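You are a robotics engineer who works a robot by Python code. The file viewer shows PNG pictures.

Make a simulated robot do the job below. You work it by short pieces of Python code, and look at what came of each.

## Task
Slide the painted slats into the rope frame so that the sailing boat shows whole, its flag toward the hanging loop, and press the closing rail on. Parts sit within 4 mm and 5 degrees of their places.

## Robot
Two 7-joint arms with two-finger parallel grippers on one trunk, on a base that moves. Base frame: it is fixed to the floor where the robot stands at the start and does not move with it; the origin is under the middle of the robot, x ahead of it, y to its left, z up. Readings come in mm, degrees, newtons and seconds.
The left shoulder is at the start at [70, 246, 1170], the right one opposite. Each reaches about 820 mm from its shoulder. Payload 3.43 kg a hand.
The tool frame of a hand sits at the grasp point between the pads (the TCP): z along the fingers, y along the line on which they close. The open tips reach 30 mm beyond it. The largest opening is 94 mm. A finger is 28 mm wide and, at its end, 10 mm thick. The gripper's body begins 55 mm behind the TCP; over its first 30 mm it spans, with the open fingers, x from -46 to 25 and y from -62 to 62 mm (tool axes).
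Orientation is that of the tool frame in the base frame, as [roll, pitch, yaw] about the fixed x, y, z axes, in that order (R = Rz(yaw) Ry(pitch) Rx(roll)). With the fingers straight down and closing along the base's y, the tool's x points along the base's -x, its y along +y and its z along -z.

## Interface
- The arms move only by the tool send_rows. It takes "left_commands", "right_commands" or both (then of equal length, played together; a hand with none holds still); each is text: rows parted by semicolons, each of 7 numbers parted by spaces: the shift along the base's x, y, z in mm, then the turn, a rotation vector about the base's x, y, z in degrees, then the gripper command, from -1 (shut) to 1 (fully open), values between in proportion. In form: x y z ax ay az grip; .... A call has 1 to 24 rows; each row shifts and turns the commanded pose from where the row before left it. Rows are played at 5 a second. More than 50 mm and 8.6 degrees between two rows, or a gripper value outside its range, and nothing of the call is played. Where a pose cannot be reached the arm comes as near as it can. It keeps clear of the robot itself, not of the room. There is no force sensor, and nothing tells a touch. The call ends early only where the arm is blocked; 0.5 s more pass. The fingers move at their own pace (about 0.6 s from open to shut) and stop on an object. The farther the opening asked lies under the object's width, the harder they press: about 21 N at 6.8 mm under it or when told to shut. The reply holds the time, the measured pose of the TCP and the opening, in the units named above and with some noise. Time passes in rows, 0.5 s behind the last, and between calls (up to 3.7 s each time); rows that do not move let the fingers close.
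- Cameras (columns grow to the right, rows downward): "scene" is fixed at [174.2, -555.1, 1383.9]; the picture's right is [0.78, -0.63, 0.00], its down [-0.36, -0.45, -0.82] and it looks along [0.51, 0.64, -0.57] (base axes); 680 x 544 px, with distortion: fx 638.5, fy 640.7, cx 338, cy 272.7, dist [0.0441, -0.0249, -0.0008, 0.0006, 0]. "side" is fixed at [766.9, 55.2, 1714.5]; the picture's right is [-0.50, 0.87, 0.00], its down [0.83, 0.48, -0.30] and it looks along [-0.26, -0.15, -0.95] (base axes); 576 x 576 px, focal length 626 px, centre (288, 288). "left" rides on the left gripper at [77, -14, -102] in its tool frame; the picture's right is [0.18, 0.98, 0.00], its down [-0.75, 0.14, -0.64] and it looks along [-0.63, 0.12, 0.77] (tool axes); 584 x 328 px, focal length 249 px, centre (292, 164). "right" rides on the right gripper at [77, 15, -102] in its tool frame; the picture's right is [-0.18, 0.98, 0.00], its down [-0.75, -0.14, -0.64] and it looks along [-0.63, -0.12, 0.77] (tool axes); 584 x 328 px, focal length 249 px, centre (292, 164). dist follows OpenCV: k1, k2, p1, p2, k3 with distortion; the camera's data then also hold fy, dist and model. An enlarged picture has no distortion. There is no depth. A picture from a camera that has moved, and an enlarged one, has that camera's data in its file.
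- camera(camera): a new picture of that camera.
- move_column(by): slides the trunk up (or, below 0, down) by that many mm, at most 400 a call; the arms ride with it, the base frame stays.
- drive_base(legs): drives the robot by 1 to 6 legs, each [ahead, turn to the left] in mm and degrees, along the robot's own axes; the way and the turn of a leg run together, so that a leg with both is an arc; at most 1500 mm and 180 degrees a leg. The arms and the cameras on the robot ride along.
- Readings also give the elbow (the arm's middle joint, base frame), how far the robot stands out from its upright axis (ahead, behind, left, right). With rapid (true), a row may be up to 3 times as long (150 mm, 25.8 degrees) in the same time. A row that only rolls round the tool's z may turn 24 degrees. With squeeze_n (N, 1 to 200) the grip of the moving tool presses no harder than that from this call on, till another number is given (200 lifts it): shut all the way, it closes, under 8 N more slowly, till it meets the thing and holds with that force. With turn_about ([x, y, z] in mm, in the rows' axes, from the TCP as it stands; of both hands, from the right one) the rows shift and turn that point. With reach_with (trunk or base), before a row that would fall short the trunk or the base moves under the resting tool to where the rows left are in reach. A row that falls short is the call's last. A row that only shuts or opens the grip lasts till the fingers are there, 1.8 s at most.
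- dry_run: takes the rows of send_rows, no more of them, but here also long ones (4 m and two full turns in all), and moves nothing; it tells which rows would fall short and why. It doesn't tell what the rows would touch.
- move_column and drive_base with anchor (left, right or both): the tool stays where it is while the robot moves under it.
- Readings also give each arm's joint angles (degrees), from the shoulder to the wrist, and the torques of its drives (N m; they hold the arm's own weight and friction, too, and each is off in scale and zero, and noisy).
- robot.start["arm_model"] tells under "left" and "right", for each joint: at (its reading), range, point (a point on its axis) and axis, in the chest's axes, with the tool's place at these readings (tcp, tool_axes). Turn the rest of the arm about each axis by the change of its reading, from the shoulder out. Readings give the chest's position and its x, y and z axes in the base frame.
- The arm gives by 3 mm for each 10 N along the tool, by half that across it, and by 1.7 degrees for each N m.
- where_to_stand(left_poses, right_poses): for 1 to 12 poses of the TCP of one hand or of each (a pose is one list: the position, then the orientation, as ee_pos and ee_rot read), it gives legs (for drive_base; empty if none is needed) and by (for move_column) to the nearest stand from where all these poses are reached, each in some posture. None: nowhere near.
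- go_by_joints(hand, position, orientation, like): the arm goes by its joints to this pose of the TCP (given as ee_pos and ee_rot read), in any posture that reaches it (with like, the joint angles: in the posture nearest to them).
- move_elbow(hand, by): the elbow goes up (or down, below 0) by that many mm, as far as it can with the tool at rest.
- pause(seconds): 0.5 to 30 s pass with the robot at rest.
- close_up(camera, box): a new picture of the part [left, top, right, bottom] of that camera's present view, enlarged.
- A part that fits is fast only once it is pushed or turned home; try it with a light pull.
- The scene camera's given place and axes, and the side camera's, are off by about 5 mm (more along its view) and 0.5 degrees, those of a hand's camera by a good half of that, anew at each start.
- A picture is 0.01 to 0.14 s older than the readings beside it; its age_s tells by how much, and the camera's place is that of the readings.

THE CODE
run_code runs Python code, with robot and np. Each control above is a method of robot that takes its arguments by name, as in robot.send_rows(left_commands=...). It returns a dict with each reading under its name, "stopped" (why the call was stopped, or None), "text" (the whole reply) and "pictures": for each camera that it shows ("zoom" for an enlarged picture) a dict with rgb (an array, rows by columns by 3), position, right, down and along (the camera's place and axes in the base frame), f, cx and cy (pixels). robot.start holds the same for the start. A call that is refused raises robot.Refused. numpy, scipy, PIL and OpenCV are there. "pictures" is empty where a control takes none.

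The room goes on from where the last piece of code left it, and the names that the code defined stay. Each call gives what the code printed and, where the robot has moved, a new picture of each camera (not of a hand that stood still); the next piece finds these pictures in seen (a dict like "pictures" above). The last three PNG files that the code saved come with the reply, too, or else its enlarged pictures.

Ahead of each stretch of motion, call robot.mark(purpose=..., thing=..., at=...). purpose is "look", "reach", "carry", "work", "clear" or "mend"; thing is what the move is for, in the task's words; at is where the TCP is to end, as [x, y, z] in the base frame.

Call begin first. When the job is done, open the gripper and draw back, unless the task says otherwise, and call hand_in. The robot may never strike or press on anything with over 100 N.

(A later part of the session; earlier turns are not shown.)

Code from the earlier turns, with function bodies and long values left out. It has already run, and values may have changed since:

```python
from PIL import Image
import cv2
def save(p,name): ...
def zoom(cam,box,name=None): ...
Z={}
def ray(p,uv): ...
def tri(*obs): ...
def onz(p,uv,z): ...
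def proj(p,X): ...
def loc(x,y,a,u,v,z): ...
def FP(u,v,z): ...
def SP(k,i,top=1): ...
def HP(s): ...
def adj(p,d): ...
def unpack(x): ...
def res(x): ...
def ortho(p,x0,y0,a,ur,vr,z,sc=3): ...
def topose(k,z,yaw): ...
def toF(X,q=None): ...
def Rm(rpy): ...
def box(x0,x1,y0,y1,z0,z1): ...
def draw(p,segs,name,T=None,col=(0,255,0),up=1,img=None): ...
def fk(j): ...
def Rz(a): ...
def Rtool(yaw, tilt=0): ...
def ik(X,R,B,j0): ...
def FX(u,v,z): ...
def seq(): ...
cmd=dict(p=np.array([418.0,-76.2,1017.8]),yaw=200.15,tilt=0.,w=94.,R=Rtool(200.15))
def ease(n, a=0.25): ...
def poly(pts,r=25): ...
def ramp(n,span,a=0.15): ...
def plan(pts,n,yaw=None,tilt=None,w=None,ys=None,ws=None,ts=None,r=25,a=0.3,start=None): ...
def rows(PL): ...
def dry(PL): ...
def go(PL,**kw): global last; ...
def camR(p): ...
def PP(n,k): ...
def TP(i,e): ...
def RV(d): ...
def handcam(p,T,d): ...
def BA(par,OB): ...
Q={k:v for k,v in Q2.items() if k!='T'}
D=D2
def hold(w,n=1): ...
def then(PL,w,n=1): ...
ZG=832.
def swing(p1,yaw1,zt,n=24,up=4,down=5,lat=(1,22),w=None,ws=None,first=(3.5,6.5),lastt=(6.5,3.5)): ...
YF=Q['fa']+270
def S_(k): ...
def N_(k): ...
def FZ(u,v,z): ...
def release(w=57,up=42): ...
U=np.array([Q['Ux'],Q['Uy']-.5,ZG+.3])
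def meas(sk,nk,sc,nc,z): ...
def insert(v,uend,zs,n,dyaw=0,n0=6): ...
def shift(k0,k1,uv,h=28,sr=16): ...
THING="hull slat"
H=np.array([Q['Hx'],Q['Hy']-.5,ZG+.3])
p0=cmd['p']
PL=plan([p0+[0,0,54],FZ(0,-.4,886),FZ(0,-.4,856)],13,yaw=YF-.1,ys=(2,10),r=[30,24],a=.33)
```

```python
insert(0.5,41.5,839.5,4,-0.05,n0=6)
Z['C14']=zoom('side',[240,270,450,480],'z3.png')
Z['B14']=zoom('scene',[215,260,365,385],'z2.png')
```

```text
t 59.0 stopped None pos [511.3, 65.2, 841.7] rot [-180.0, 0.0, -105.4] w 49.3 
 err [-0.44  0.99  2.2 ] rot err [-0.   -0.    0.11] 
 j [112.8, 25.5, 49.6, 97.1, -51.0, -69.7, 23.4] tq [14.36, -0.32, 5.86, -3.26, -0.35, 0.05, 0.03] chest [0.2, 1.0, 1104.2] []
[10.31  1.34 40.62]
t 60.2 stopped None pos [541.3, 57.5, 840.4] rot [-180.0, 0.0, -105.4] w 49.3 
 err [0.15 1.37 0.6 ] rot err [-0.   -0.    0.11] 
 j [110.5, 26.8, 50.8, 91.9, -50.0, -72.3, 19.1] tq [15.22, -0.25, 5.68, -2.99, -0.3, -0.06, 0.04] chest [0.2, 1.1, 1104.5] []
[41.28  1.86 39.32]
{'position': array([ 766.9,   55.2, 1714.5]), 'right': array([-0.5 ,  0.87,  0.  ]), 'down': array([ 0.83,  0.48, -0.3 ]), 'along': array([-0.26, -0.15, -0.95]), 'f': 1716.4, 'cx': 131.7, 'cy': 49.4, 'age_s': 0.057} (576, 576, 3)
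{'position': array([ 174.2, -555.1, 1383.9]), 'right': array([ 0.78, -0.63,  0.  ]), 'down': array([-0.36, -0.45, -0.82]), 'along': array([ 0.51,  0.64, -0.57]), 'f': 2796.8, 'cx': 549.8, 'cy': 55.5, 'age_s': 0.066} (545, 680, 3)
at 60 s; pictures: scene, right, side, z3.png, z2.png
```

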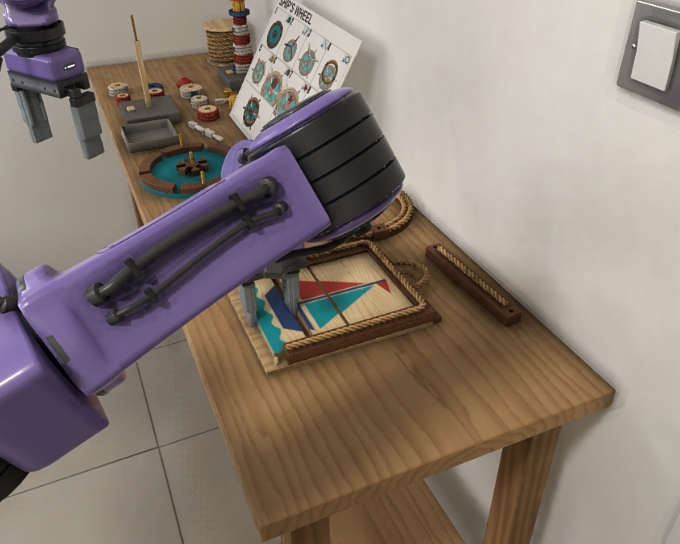

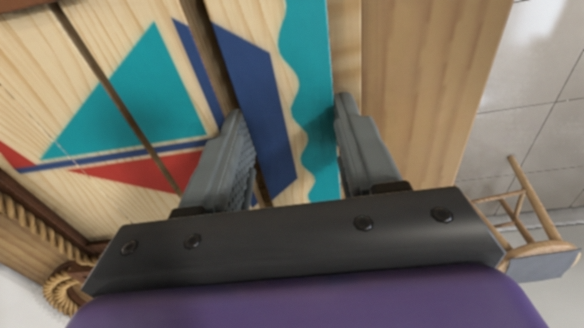

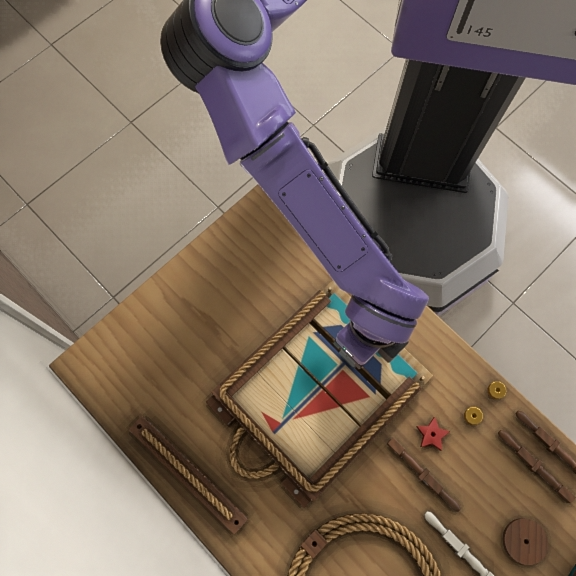

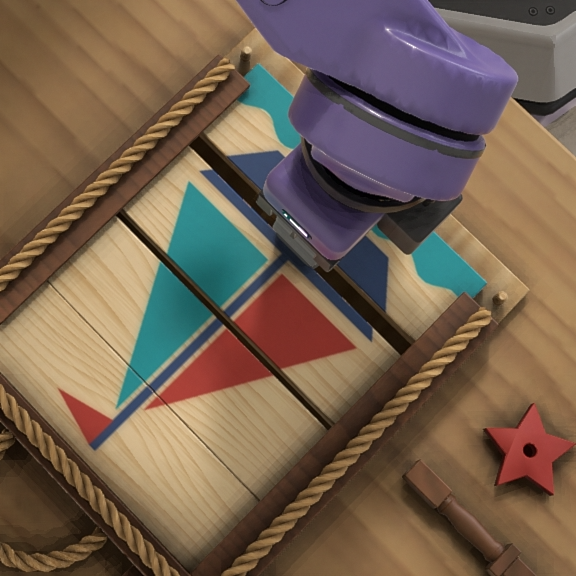

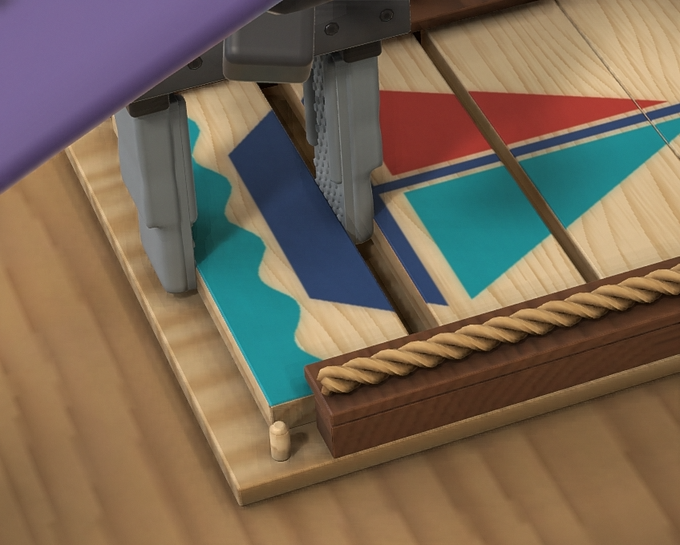

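```python
robot.mark(purpose="clear",thing=THING,at=list(FZ(41.5,.5,858)))
PL=hold(56,1)
PL+=plan([FZ(41.5,.5,859)],2,start=PL[-1],a=.5)
go(PL)
robot.mark(purpose="work",thing="slats",at=list(FZ(22,0,841.5)))
PL=plan([FZ(0,0,859),FZ(0,0,841.5)],7,w=0,ws=(0,1),r=10,a=.4)
for s_ in PL:print(toF(s_['p']),s_['w'])
r=go(PL)
assert r['right_grip_width']<3 and not r['stopped']
r=go(plan([FZ(22,0,841.5)],5,a=.4));print(toF(np.array(r['right_ee_pos'])))
Z['C15']=zoom('side',[240,270,450,480],'z3.png')
Z['B15']=zoom('scene',[215,260,365,385],'z2.png')
```

```text
t 61.5 stopped None pos [541.6, 58.1, 858.8] rot [180.0, 0.0, -105.3] w 56.1 
 err [ 0.45  1.97 -0.2 ] rot err [-0.   -0.    0.21] 
 j [112.9, 27.2, 51.0, 92.6, -47.8, -74.0, 19.2] tq [16.39, 0.31, 6.74, -2.75, 0.14, -0.11, -0.02] chest [0.7, 1.1, 1104.5] []
[39.15  0.47 57.92] 0.0
[32.11  0.39 57.92] 0.0
[20.46  0.25 57.92] 0.0
[ 7.33  0.09 57.69] 0.0
[ 0.11  0.   49.81] 0.0
[ 0.    0.   42.77] 0.0
[ 0.    0.   40.42] 0.0
t 63.2 stopped None pos [500.0, 67.9, 842.3] rot [179.9, -0.1, -105.4] w 0.1 
 err [-1.    1.26  0.8 ] rot err [-0.07  0.12  0.11] 
 j [113.1, 25.5, 50.0, 99.1, -51.8, -69.7, 25.5] tq [15.3, -0.44, 6.52, -2.39, 0.0, 0.05, 0.09] chest [-0.0, 1.2, 1105.6] []
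t 64.6 stopped None pos [522.1, 62.7, 842.1] rot [179.7, -0.1, -105.3] w 0.1 
 err [-0.12  1.89  0.6 ] rot err [-0.02  0.32  0.21] 
 j [112.1, 26.1, 49.9, 95.4, -50.4, -70.7, 21.7] tq [16.92, 0.92, 6.08, -3.42, -0.43, -0.11, 0.0] chest [-0.3, 1.0, 1105.6] []
[21.39  1.79 41.02]
{'position': array([ 766.9,   55.2, 1714.5]), 'right': array([-0.5 ,  0.87,  0.  ]), 'down': array([ 0.83,  0.48, -0.3 ]), 'along': array([-0.26, -0.15, -0.95]), 'f': 1716.4, 'cx': 131.7, 'cy': 49.4, 'age_s': 0.053} (576, 576, 3)
{'position': array([ 174.2, -555.1, 1383.9]), 'right': array([ 0.78, -0.63,  0.  ]), 'down': array([-0.36, -0.45, -0.82]), 'along': array([ 0.51,  0.64, -0.57]), 'f': 2796.8, 'cx': 549.8, 'cy': 55.5, 'age_s': 0.062} (545, 680, 3)
at 65 s; pictures: scene, right, side, z3.png, z2.png
```

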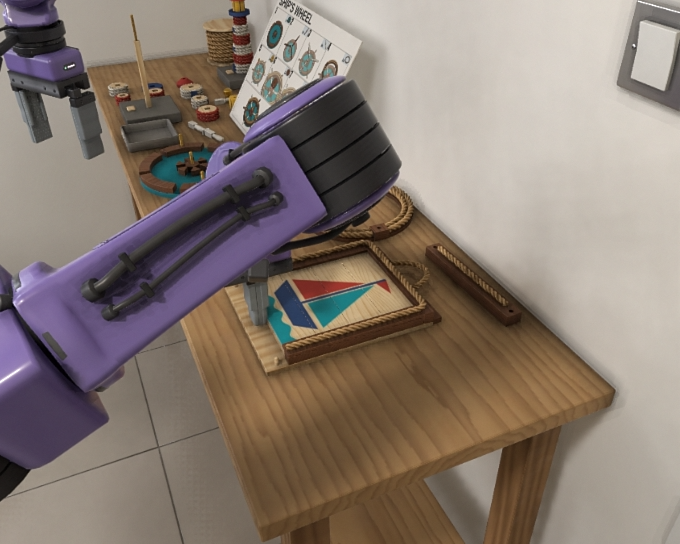

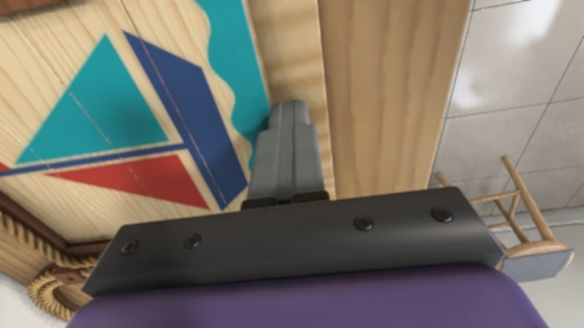

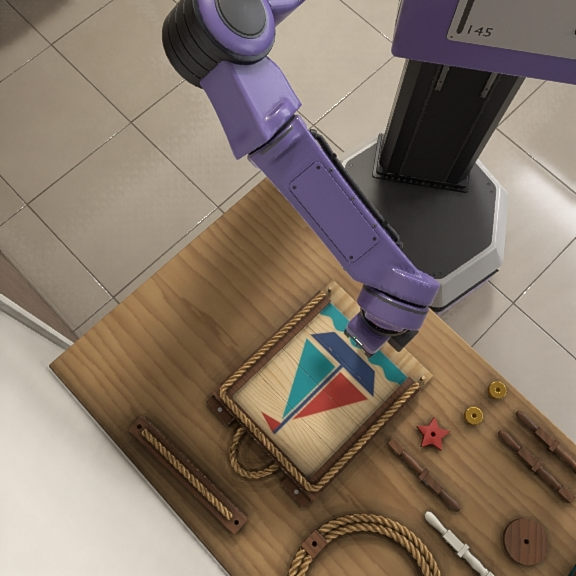

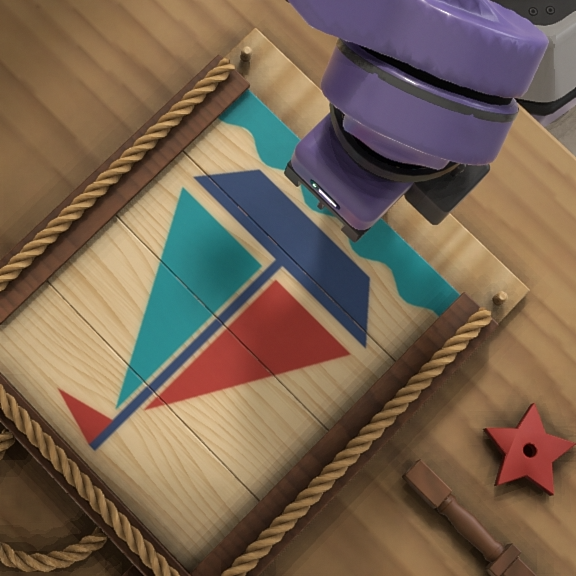

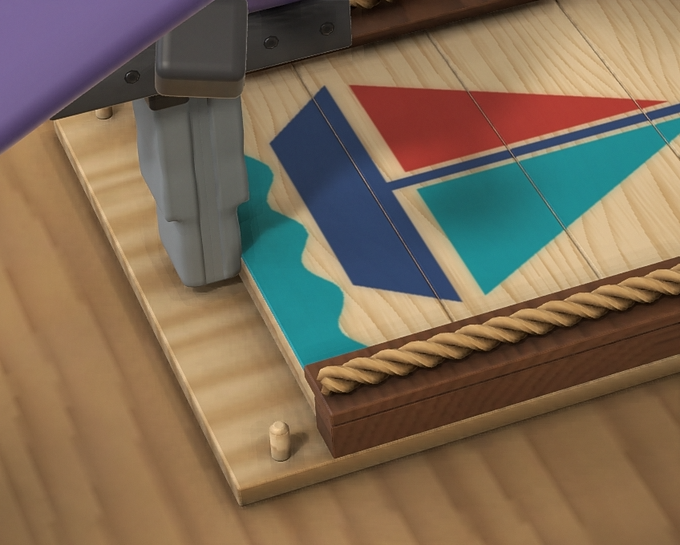

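```python
for uv in [(247,88),(445,316)]:print('hull edge',toF(onz(S_('C15'),uv,Q['z0']+18.2)))
print('deep pose tcp u=180')
for uv,z in [((175,195),1000),((188,238),1000),((230,292),1000),((300,338),1000),((180,278),930),((255,358),930),((215,135),1030),((165,70),1060)]:
    print(uv,toF(onz(S_('C5'),uv,z))-[180,0,0])
ps=adj(robot.start['pictures']['side'],D['side'])
print('U pose',toF(U))
for uv,z in [((73,300),1030),((75,320),1030),((88,338),1010),((108,352),1000),((105,358),930),((122,370),930)]:print(uv,toF(onz(ps,uv,z))-toF(U))
print('rail',toF([Q['Rx'],Q['Ry'],800]))
jn=np.array(last['right_joint angles'])
for d,th in [(70,0.01),(85,0.01),(80,6),(60,10)]:
    t=np.radians(th);b=Rz(20.15)@[d/t*np.sin(t),d/t*(1-np.cos(t)),0];B=[b[0],b[1],20.15+th,1105]
    print('B',np.round(B),'gap to table edge',-toF([B[0],B[1],0])[0]-71)
    for tl in (0,6):
        j,e,el=ik([Q['Rx'],Q['Ry'],842],Rtool(Q['Ra']+270,tl),B,jn);print('  R',tl,j.round(0),round(e,1),el.round(0))
    j,e,el=ik(FZ(16,0,850),Rtool(YF),B,jn);print('  M',j.round(0),round(e,1),el.round(0))
```

```text
hull edge [ 30.96 -78.43  18.2 ]
hull edge [44.93 79.05 18.2 ]
deep pose tcp u=180
(175, 195) [ 31.81 -36.53 198.92]
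(188, 238) [ 38.83 -22.48 198.92]
(230, 292) [ 41.16   1.12 198.92]
(300, 338) [ 34.67  29.17 198.92]
(180, 278) [ 47.68 -21.71 128.92]
(255, 358) [ 47.83  19.62 128.92]
(215, 135) [ 10.03 -37.77 228.92]
(165, 70) [  9.93 -60.4  258.92]
U pose [ 263.49 -209.85   31.22]
(73, 300) [ 26.57 -39.2  197.7 ]
(75, 320) [ 39.46 -19.39 197.7 ]
(88, 338) [ 43.45  -1.03 177.7 ]
(108, 352) [ 38.1   23.87 167.7 ]
(105, 358) [50.11  2.91 97.7 ]
(122, 370) [44.57 29.46 97.7 ]
rail [342.96 -43.74  -1.08]
B [  66.   24.   20. 1105.] gap to table edge 337.4766728338228
  R 0 [ 91.  23.  61.  29. -37. -92. -28.] 0.0 [ 507. -170. 1094.]
  R 6 [ 96.  28.  56.  43. -44. -82. -24.] 0.0 [ 507. -199. 1115.]
  M [119.  31.  47. 114. -56. -67.  33.] 0.0 [ 483. -222. 1216.]
B [  80.   29.   20. 1105.] gap to table edge 325.2672402350331
  R 0 [ 95.  29.  59.  42. -39. -88. -24.] 0.0 [ 521. -196. 1111.]
  R 6 [ 99.  32.  55.  52. -46. -80. -21.] 0.0 [ 518. -215. 1127.]
  M [120.  31.  47. 117. -58. -66.  35.] 0.0 [ 495. -221. 1219.]
B [  74.   31.   26. 1105.] gap to table edge 331.88277538223207
  R 0 [ 99.  41.  55.  52. -41. -85. -22.] 0.0 [ 531. -209. 1125.]
  R 6 [103.  43.  51.  60. -49. -78. -19.] 0.0 [ 527. -223. 1137.]
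  M [124.  40.  42. 122. -60. -67.  37.] 0.0 [ 505. -222. 1219.]
B [  54.   25.   30. 1105.] gap to table edge 348.89443261276847
  R 0 [ 98.  44.  54.  49. -40. -86. -24.] 0.0 [ 525. -200. 1121.]
  R 6 [103.  47.  50.  58. -48. -78. -21.] 0.0 [ 521. -215. 1134.]
  M [126.  45.  39. 122. -61. -68.  36.] 0.0 [ 499. -225. 1213.]
at 65 s; pictures: none, as the robot has not moved
```

```python
robot.mark(purpose="clear",thing="slats",at=list(FZ(18,0,892)))
PL=plan([FZ(18,0,845),FZ(18,0,892)],5,w=44,ws=(3,5),r=3,a=.4)
r=go(PL)
before=r
THING="closing rail"
robot.mark(purpose="reach",thing=THING,at=[Q['Rx'],Q['Ry'],842.5])
r=robot.drive_base(legs=[[85,0]]);print(r['text']);last=r
Z['c16']=zoom('side',[120,405,260,545],'z3.png')
Z['a16']=zoom('side',[285,265,381,361],'z1.png')
Z['b16']=zoom('side',[360,335,456,431],'z2.png')
```

```text
t 66.0 stopped None pos [518.5, 62.9, 891.1] rot [180.0, 0.2, -105.4] w 43.5 
 err [ 0.14  1.03 -0.9 ] rot err [ 0.19 -0.05  0.11] 
 j [118.1, 27.5, 51.6, 97.4, -44.6, -76.1, 22.8] tq [15.93, -0.08, 6.77, -3.22, 0.16, -0.11, 0.01] chest [-1.5, -0.6, 1105.0] []
time_s: 67.5
left_ee_pos: [483.2, 359.1, 1040.9]
left_ee_rot: [180.0, -0.3, -160.0]
left_grip_width: 93.9
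left_joint angles: [158.4, 9.7, 19.2, 100.5, 3.0, -73.9, 43.8]
left_joint torques: [13.43, -1.7, 1.35, -6.23, 0.08, -0.26, 0.25]
left_elbow: [170.8, 367.1, 1361.3]
right_ee_pos: [600.2, 92.7, 891.2]
right_ee_rot: [179.9, 0.1, -105.4]
right_grip_width: 43.5
right_joint angles: [118.1, 27.5, 51.5, 97.5, -44.6, -76.1, 22.8]
right_joint torques: [15.22, -0.57, 7.09, -3.28, 0.2, -0.11, -0.02]
right_elbow: [498.6, -199.9, 1213.0]
trunk travel left (down, up): [-685.0, 155.0]
robot x, y, heading: [77.1, 31.5, 20.1]
stands out: [568.0, 272.0, 348.0, 437.0]
chest position: [81.3, 30.3, 1105.2]
chest axes: [[0.939, 0.344, -0.0027], [-0.344, 0.939, 0.0], [0.0026, 0.0009, 1.0]]
{'position': array([ 766.9,   55.2, 1714.5]), 'right': array([-0.5 ,  0.87,  0.  ]), 'down': array([ 0.83,  0.48, -0.3 ]), 'along': array([-0.26, -0.15, -0.95]), 'f': 2574.6, 'cx': 691.2, 'cy': -481.4, 'age_s': 0.065} (576, 576, 3)
{'position': array([ 766.9,   55.2, 1714.5]), 'right': array([-0.5 ,  0.87,  0.  ]), 'down': array([ 0.83,  0.48, -0.3 ]), 'along': array([-0.26, -0.15, -0.95]), 'f': 3754.6, 'cx': 18.0, 'cy': 138.0, 'age_s': 0.065} (576, 576, 3)
{'position': array([ 766.9,   55.2, 1714.5]), 'right': array([-0.5 ,  0.87,  0.  ]), 'down': array([ 0.83,  0.48, -0.3 ]), 'along': array([-0.26, -0.15, -0.95]), 'f': 3754.6, 'cx': -432.0, 'cy': -282.0, 'age_s': 0.065} (576, 576, 3)
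at 67 s; pictures: scene, right, left, side, z3.png, z1.png, z2.png
```

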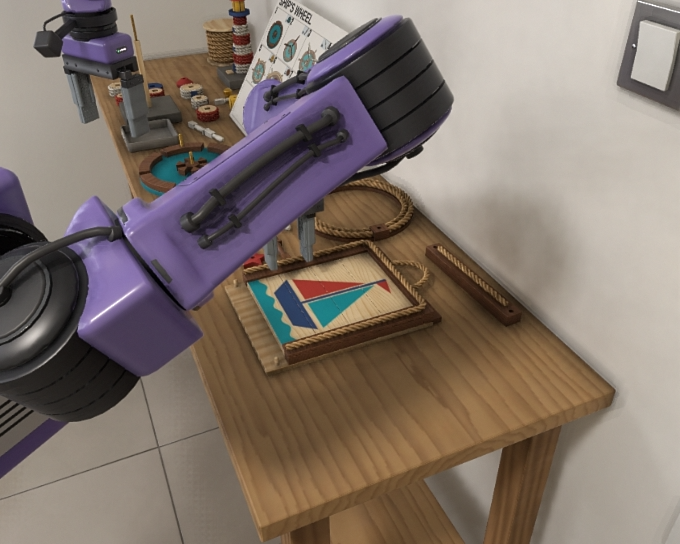

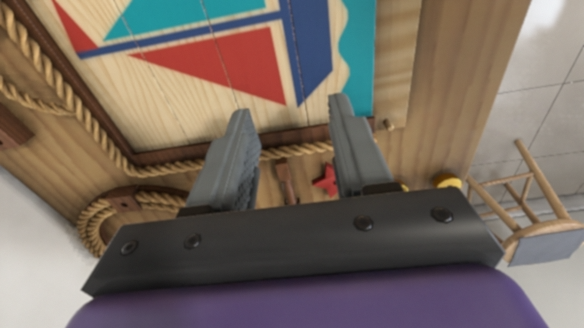

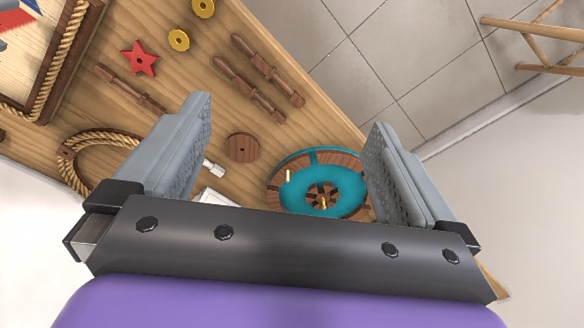

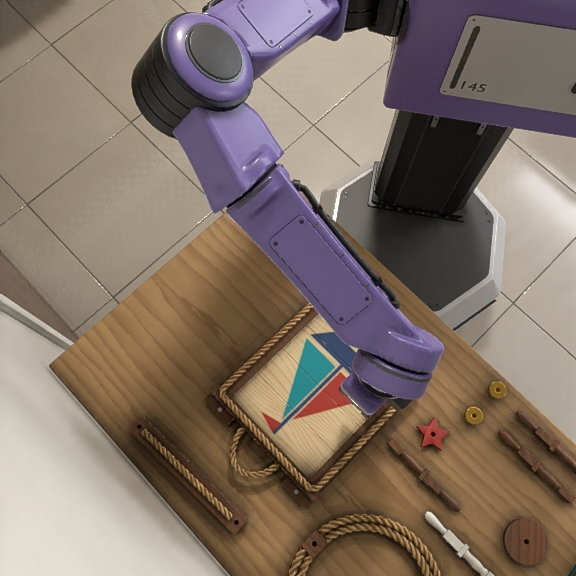

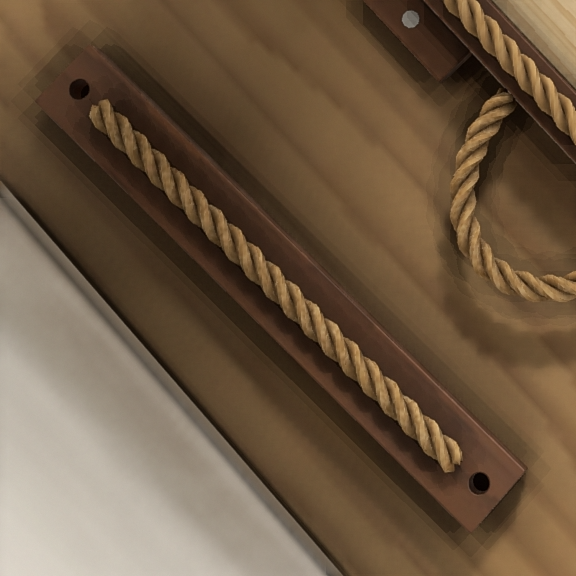

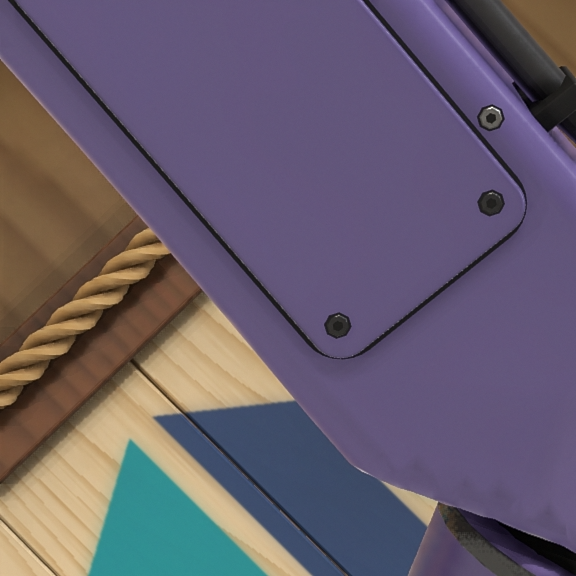

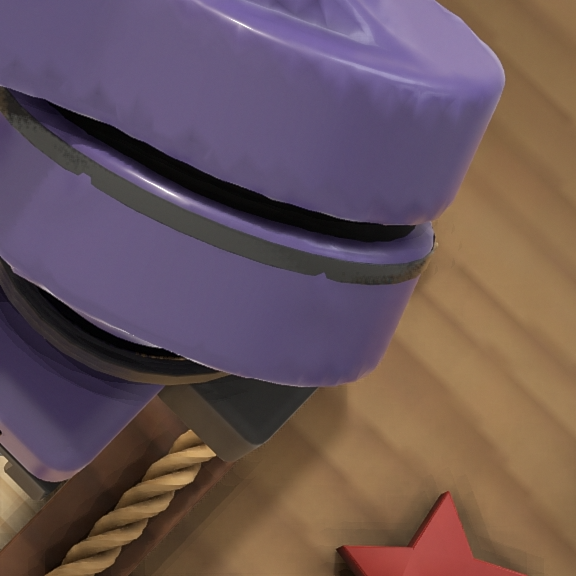

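```python
cmd['p']=np.array([599.3,91.4,892.])
Rr=np.array([Q['Rx'],Q['Ry']-.5,842.5])
ub=Rz(Q['fa'])[:,0]
PL=plan([Rr-8*ub+[0,0,50],Rr-3*ub+[0,0,16]],11,yaw=Q['Ra']+270-.1,ys=(0,7),r=30,a=.4)
dry(PL)
r=go(PL)
Z['A17']=zoom('right',[120,0,460,191],'z1.png')
Z['B17']=zoom('scene',[415,215,555,335],'z2.png')
Z['C17']=zoom('side',[120,405,260,545],'z3.png')
Z['a17']=zoom('side',[285,265,381,361])
Z['b17']=zoom('side',[360,335,456,431])
```

```text
every row is in reach
t 70.0 stopped None pos [816.6, -65.9, 858.7] rot [179.7, -0.1, -101.9] w 43.5 
 err [-0.63  0.18  0.2 ] rot err [-0.04  0.31 -0.08] 
 j [98.1, 28.9, 54.6, 43.5, -35.2, -89.0, -23.4] tq [19.61, -0.67, 4.26, -3.62, -0.04, 0.0, 0.05] chest [79.0, 28.0, 1104.7] []
{'position': array([ 786.2, -138.5,  960.3]), 'right': array([-0.92,  0.38,  0.  ]), 'down': array([0.3 , 0.71, 0.64]), 'along': array([ 0.24,  0.59, -0.77]), 'f': 428.0, 'cx': 295.4, 'cy': 281.6, 'age_s': 0.038} (328, 584, 3)
{'position': array([ 174.2, -555.1, 1383.9]), 'right': array([ 0.78, -0.63,  0.  ]), 'down': array([-0.36, -0.45, -0.82]), 'along': array([ 0.51,  0.64, -0.57]), 'f': 2915.3, 'cx': -328.4, 'cy': 262.1, 'age_s': 0.094} (545, 680, 3)
{'position': array([ 766.9,   55.2, 1714.5]), 'right': array([-0.5 ,  0.87,  0.  ]), 'down': array([ 0.83,  0.48, -0.3 ]), 'along': array([-0.26, -0.15, -0.95]), 'f': 2574.6, 'cx': 691.2, 'cy': -481.4, 'age_s': 0.085} (576, 576, 3)
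{'position': array([ 766.9,   55.2, 1714.5]), 'right': array([-0.5 ,  0.87,  0.  ]), 'down': array([ 0.83,  0.48, -0.3 ]), 'along': array([-0.26, -0.15, -0.95]), 'f': 3754.6, 'cx': 18.0, 'cy': 138.0, 'age_s': 0.085} (576, 576, 3)
{'position': array([ 766.9,   55.2, 1714.5]), 'right': array([-0.5 ,  0.87,  0.  ]), 'down': array([ 0.83,  0.48, -0.3 ]), 'along': array([-0.26, -0.15, -0.95]), 'f': 3754.6, 'cx': -432.0, 'cy': -282.0, 'age_s': 0.085} (576, 576, 3)
at 70 s; pictures: scene, right, side, z1.png, z2.png, z3.png
```

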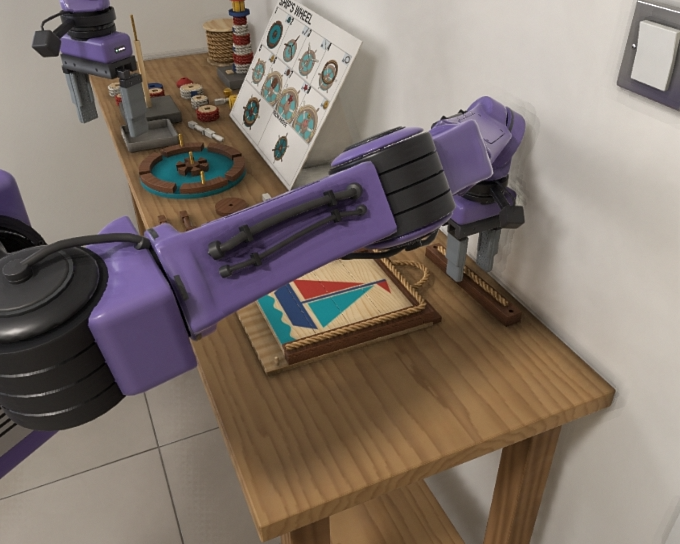

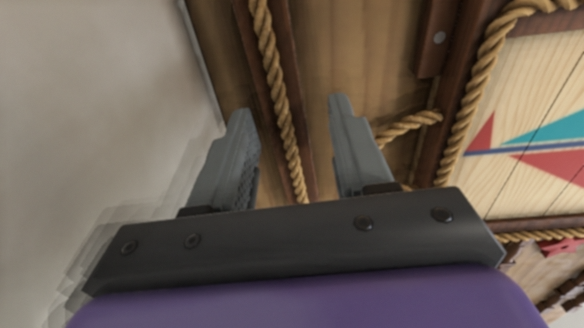

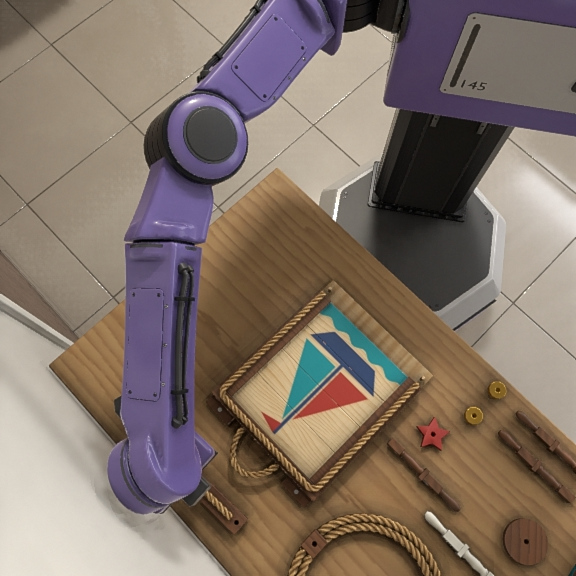

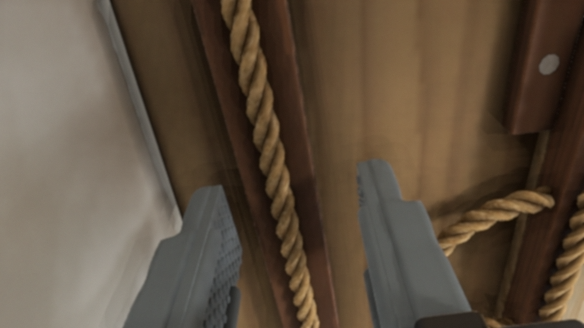

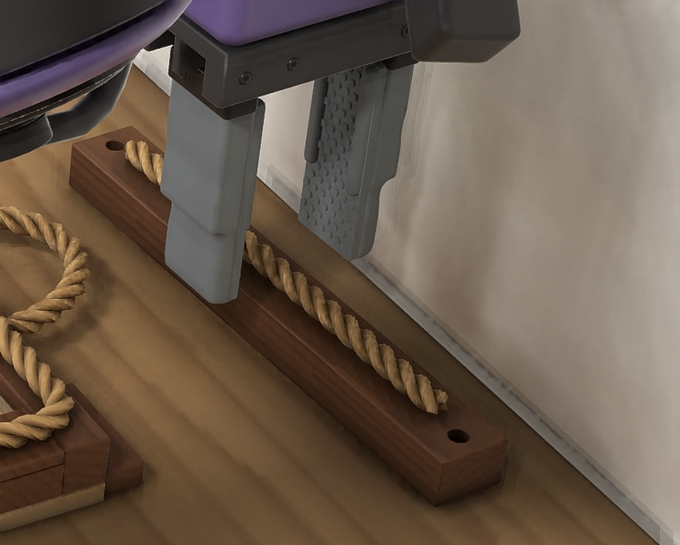

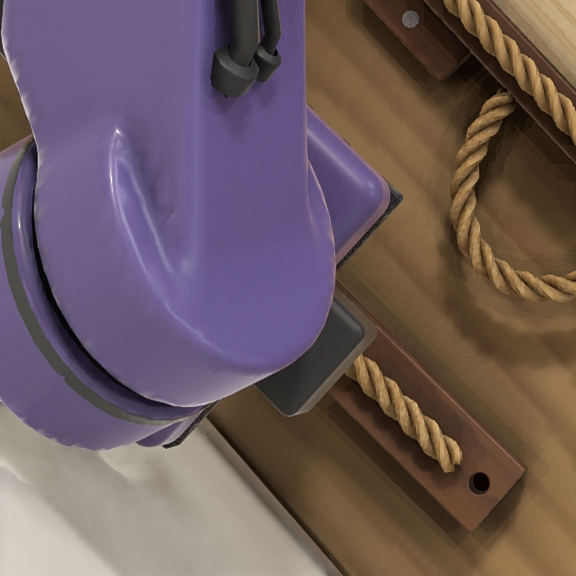

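```python
T=(cmd['p']+[-.3,.2,.1],Rm(last['right_ee_rot']))
hc=handcam(Z['A17'],T,D['right'])
Rl=Rz(Q['Ra']);Rc=np.array([Q['Rx'],Q['Ry'],Q['z0']])
rail=[(Rc+Rl@a,Rc+Rl@b) for a,b in box(-12.5,12.5,-101.2,101.2,0,17.3)]
draw(hc,[(Rc+Rl@[s*12.5,-60,17.3],Rc+Rl@[s*12.5,80,17.3]) for s in(-1,1)],'z1.png',up=2)
h=43.5/2
im=draw(N_('B17'),box(-14,14,h,h+10,10,30)+box(-14,14,-h-10,-h,10,30),None,T,up=2)
draw(N_('B17'),rail,'z2.png',col=(255,255,0),up=2,img=im)
for uv,e in [((245,78),(24.18,39.19,-63.85)),((293,65),(24.18,21.49,-63.85))]:print(proj(N_('B17'),T[0]+T[1]@e),uv)
print('cleat screw',toF(onz(hc,(549,64),Q['z0']+10)),toF(onz(S_('p9'),(148,328),Q['z0']+10)),tri((hc,(549,64)),(S_('p9'),(148,328))))
for k,uv,z in [('a',(228,175),30),('a',(272,140),19),('b',(335,300),30),('b',(378,258),19)]:
    d,sc=shift(k,k+'17',uv)
    print(k,uv,d,round(float(sc),2),(toF(onz(S_(k),uv+d,Q['z0']+z))-toF(onz(S_(k),uv,Q['z0']+z)))[:2])
```

```text
[248.46  77.95] (245, 78)
[296.38  63.73] (293, 65)
cleat screw [254.73 -76.59  10.  ] [253.36 -77.41  10.  ] (array([725.4 , -74.79, 810.39]), [np.float64(0.7498964209484695), np.float64(0.7498964209482819)])
a (228, 175) [-2.63  3.18] 0.96 [1.03 0.12]
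a (272, 140) [-2.93  3.52] 0.96 [1.17 0.14]
b (335, 300) [-2.09  3.19] 0.98 [0.9  0.16]
b (378, 258) [-2.59  3.29] 0.99 [1.02 0.1 ]
at 70 s; pictures: z1.png, z2.png
```

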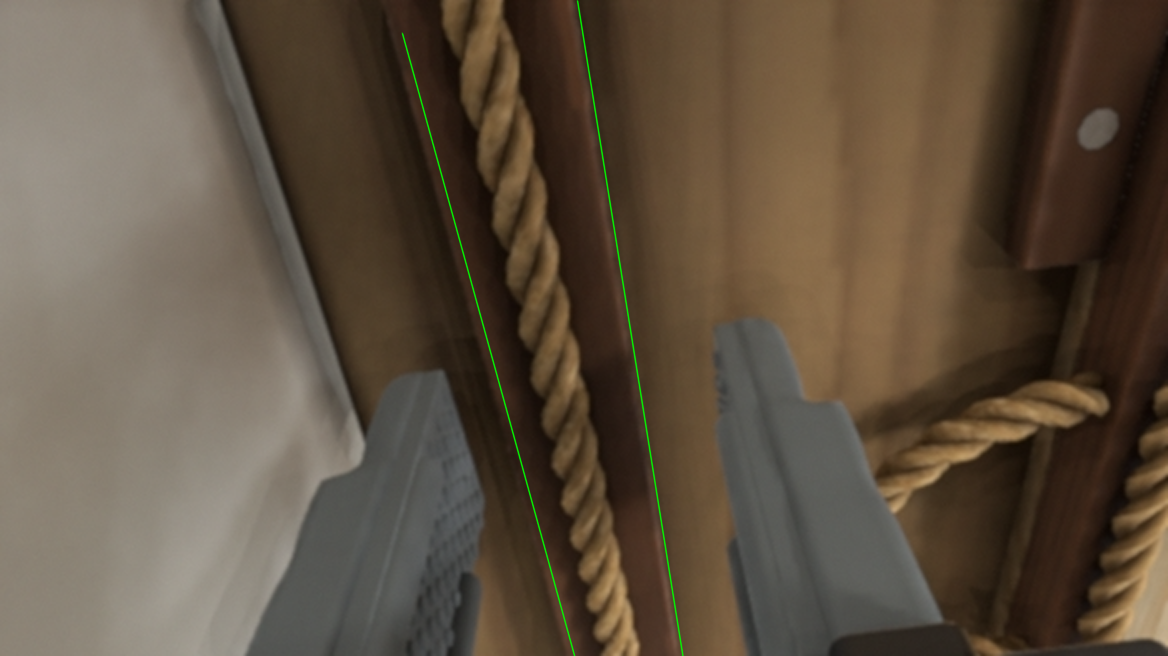

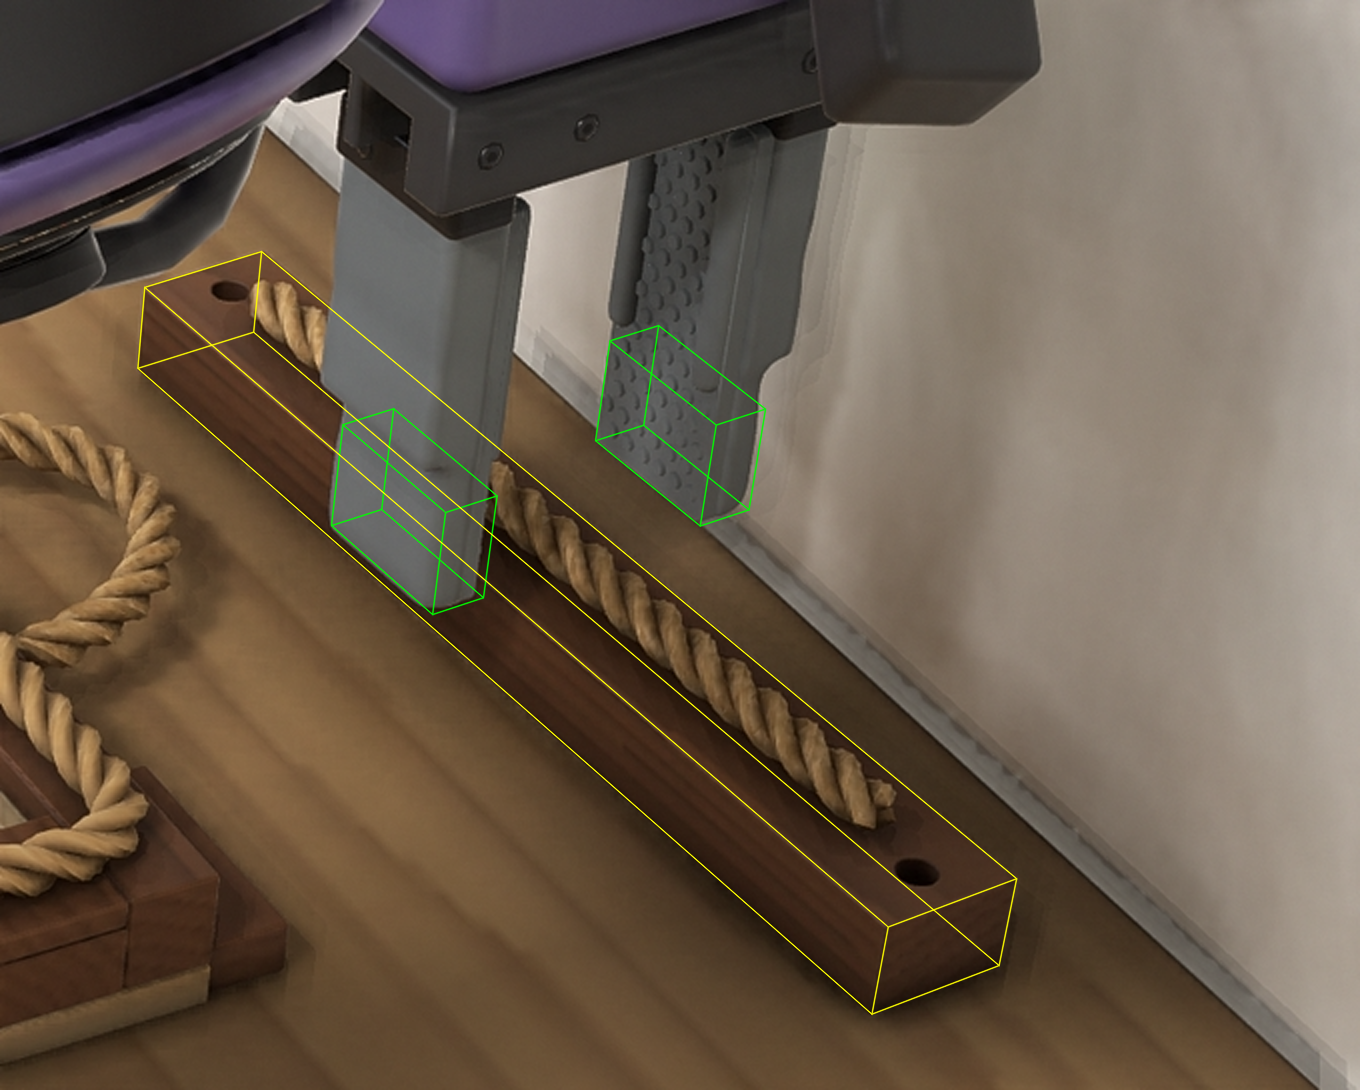

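```python
PL=plan([Rr+0.7*ub+[0,0,-.2]],3,a=.4);PL=then(then(PL,44),0)
r=go(PL)
Z['A18']=zoom('right',[120,0,460,191],'z1.png')
Z['B18']=zoom('scene',[415,215,555,335],'z2.png')
```

```text
t 71.4 stopped None pos [820.1, -65.1, 841.3] rot [179.9, -0.2, -101.9] w 25.4 
 err [-0.7   1.96 -1.  ] rot err [-0.18  0.14 -0.08] 
 j [95.7, 27.5, 54.5, 40.7, -35.2, -87.4, -25.2] tq [18.91, -0.97, 4.3, -4.4, 0.05, -0.11, 0.04] chest [79.0, 28.0, 1104.7] []
{'position': array([ 788.9, -138.5,  944.8]), 'right': array([-0.92,  0.38,  0.  ]), 'down': array([0.29, 0.71, 0.64]), 'along': array([ 0.24,  0.59, -0.77]), 'f': 428.0, 'cx': 295.4, 'cy': 281.6, 'age_s': 0.026} (328, 584, 3)
{'position': array([ 174.2, -555.1, 1383.9]), 'right': array([ 0.78, -0.63,  0.  ]), 'down': array([-0.36, -0.45, -0.82]), 'along': array([ 0.51,  0.64, -0.57]), 'f': 2915.3, 'cx': -328.4, 'cy': 262.1, 'age_s': 0.082} (545, 680, 3)
at 71 s; pictures: scene, right, side, z1.png, z2.png
```

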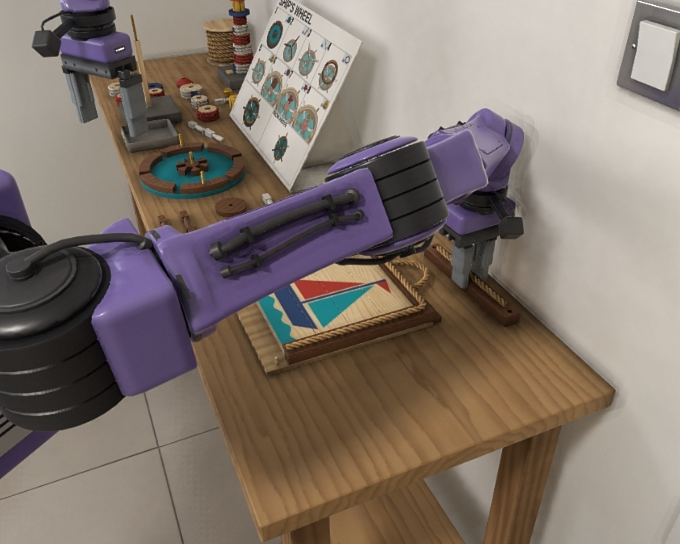

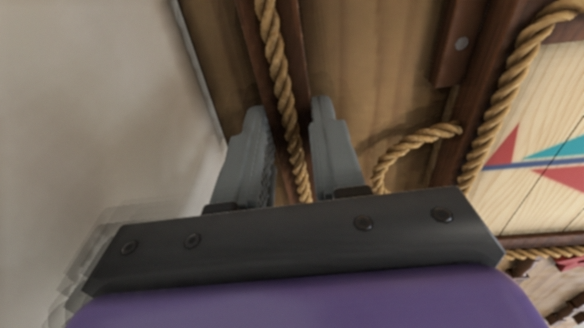

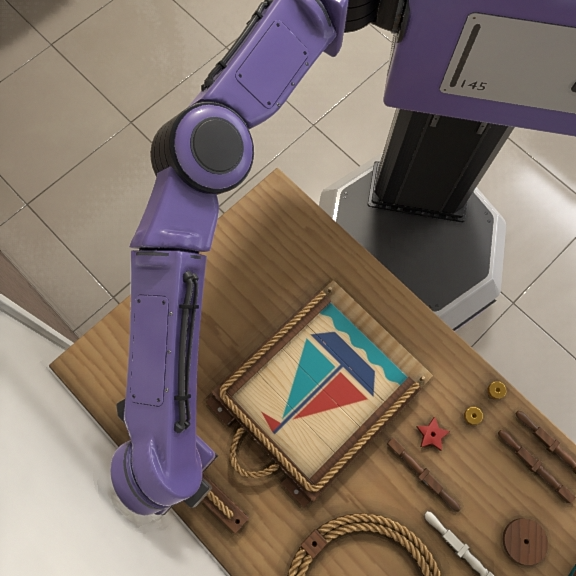

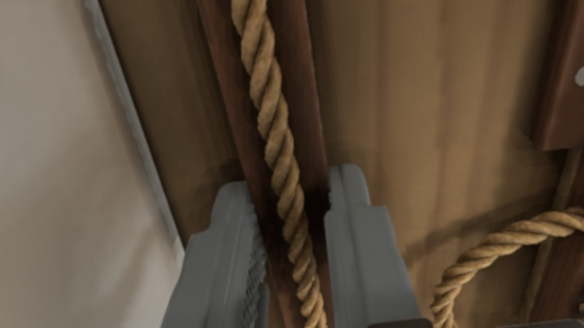

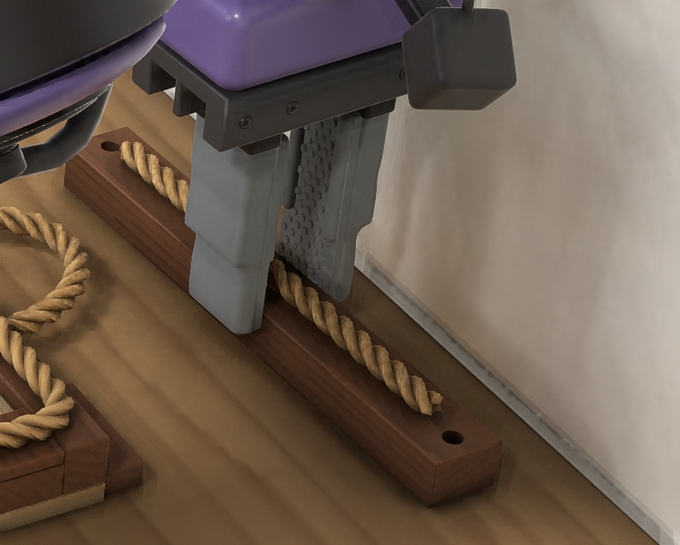

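```python
ZR=cmd['p'][2]
robot.mark(purpose="carry",thing=THING,at=list(FZ(16.1,0,ZR+7)))
p0=cmd['p']
PL=plan([p0-4*ub+[0,0,56],FZ(13,-.5,ZR+56),FZ(14.5,-.5,ZR+24.5)],19,yaw=YF-.1,ys=(3,14),r=[28,18],a=.4)
dry(PL)
r=go(PL)
Z['A19']=zoom('right',[120,0,460,191])
Z['B19']=zoom('scene',[215,260,335,385],'z3.png')
Z['a19']=zoom('side',[285,250,381,346],'z1.png')
Z['b19']=zoom('side',[365,325,461,421],'z2.png')
```

```text
every row is in reach
t 75.5 stopped None pos [511.5, 62.7, 866.4] rot [179.8, -0.1, -105.3] w 25.4 
 err [-3.35  0.38 -0.4 ] rot err [-0.04  0.22  0.16] 
 j [121.6, 32.4, 48.8, 117.7, -55.1, -69.4, 35.4] tq [12.76, -1.07, 6.31, -2.38, 0.01, 0.04, -0.01] chest [79.2, 28.0, 1105.0] []
{'position': array([476.3,  -9.1, 968.9]), 'right': array([-0.9 ,  0.43,  0.  ]), 'down': array([0.34, 0.69, 0.64]), 'along': array([ 0.27,  0.58, -0.77]), 'f': 428.0, 'cx': 295.4, 'cy': 281.6, 'age_s': 0.038} (328, 584, 3)
{'position': array([ 174.2, -555.1, 1383.9]), 'right': array([ 0.78, -0.63,  0.  ]), 'down': array([-0.36, -0.45, -0.82]), 'along': array([ 0.51,  0.64, -0.57]), 'f': 2796.8, 'cx': 615.3, 'cy': 55.5, 'age_s': 0.061} (545, 680, 3)
{'position': array([ 766.9,   55.2, 1714.5]), 'right': array([-0.5 ,  0.87,  0.  ]), 'down': array([ 0.83,  0.48, -0.3 ]), 'along': array([-0.26, -0.15, -0.95]), 'f': 3754.6, 'cx': 18.0, 'cy': 228.0, 'age_s': 0.052} (576, 576, 3)
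{'position': array([ 766.9,   55.2, 1714.5]), 'right': array([-0.5 ,  0.87,  0.  ]), 'down': array([ 0.83,  0.48, -0.3 ]), 'along': array([-0.26, -0.15, -0.95]), 'f': 3754.6, 'cx': -462.0, 'cy': -222.0, 'age_s': 0.052} (576, 576, 3)
at 76 s; pictures: scene, right, side, z3.png, z1.png, z2.png
```

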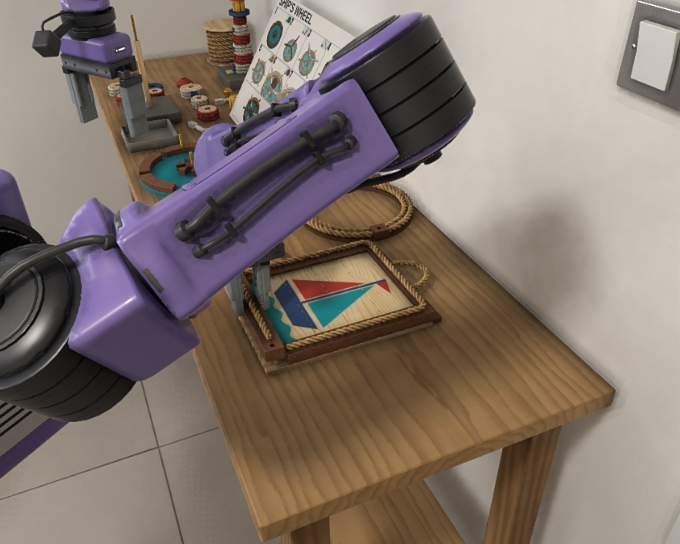

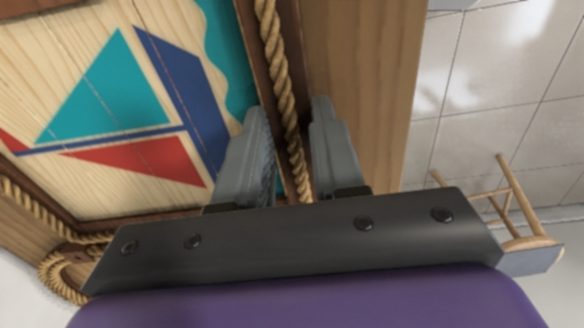

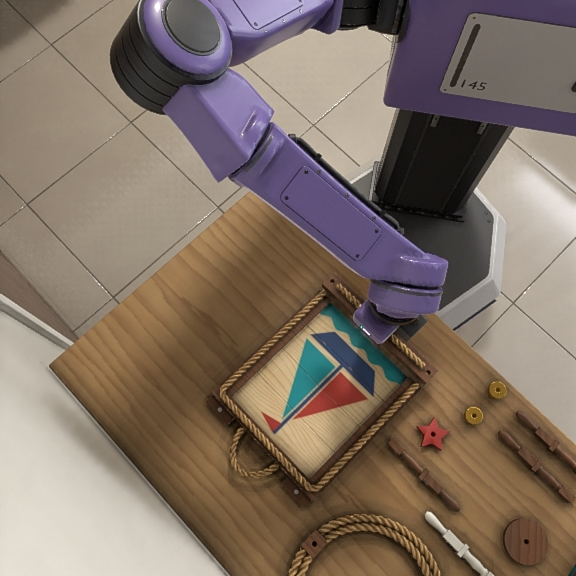

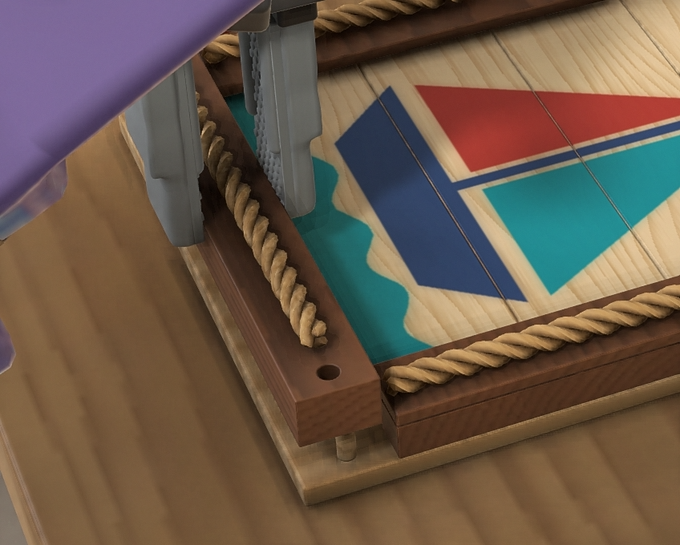

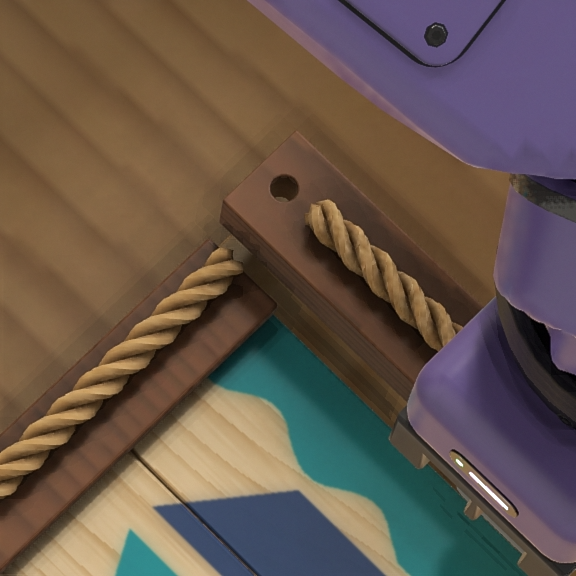

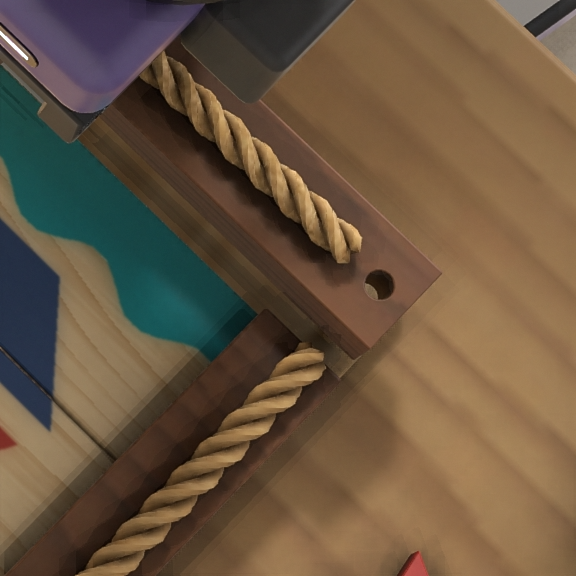

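```python
def crop(k,uv,h=30,up=6):
    u,v=map(int,uv);im=cv2.resize(Z[k]['rgb'][v-h:v+h,u-h:u+h],None,fx=up,fy=up,interpolation=cv2.INTER_CUBIC)
    im=np.clip((im/255.)**.7*255,0,255).astype('u1')
    c=(int((uv[0]-u+h)*up),int((uv[1]-v+h)*up));cv2.drawMarker(im,c,(0,255,0),cv2.MARKER_CROSS,14,1);return im
pk={'pr':('a17',(269.5,140)),'pl':('b17',(378,258.5)),'prs':('B13',(346,403)),'hr':('a19',(284.5,188)),'hl':('b19',(379.5,285)),'hrs':('B19',(328,372))}
ims=[crop(*v) for v in pk.values()]
Image.fromarray(np.vstack([np.hstack(ims[:3]),np.hstack(ims[3:])])).save('z1.png')
def cam(k):return adj(Z[k],D['side'] if Z[k]['position'][2]>1700 else D['scene'])
def tr(a,b):
    X,e=tri((cam(pk[a][0]),pk[a][1]),(cam(pk[b][0]),pk[b][1]));print(a,toF(X),np.round(e,2));return X
Xp=tr('pr','prs');Xh=tr('hr','hrs')
print('pl',toF(onz(cam('b17'),pk['pl'][1],Xp[2])),'hl',toF(onz(cam('b19'),pk['hl'][1],Xh[2])))
for k,uv in [('a19',(298,129)),('a19',(221,203)),('b19',(441,273)),('b19',(367,349))]:print(toF(onz(cam(k),uv,Xh[2])))
print(np.linalg.norm(onz(cam('c16'),(79.5,89),818.4)-onz(cam('c16'),(479.5,483),818.4)))
```

```text
pr [ 16.19 -93.31  19.09] [0. 0.]
hr [ 12.33 -94.25  42.38] [0. 0.]
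pl [16.52 92.79 19.09] hl [11.82 91.78 42.38]
[  -0.77 -102.53   42.38]
[  26.04 -102.27   42.38]
[-0.47 99.85 42.38]
[24.93 99.68 42.38]
186.15156878906657
at 76 s; pictures: z1.png
```

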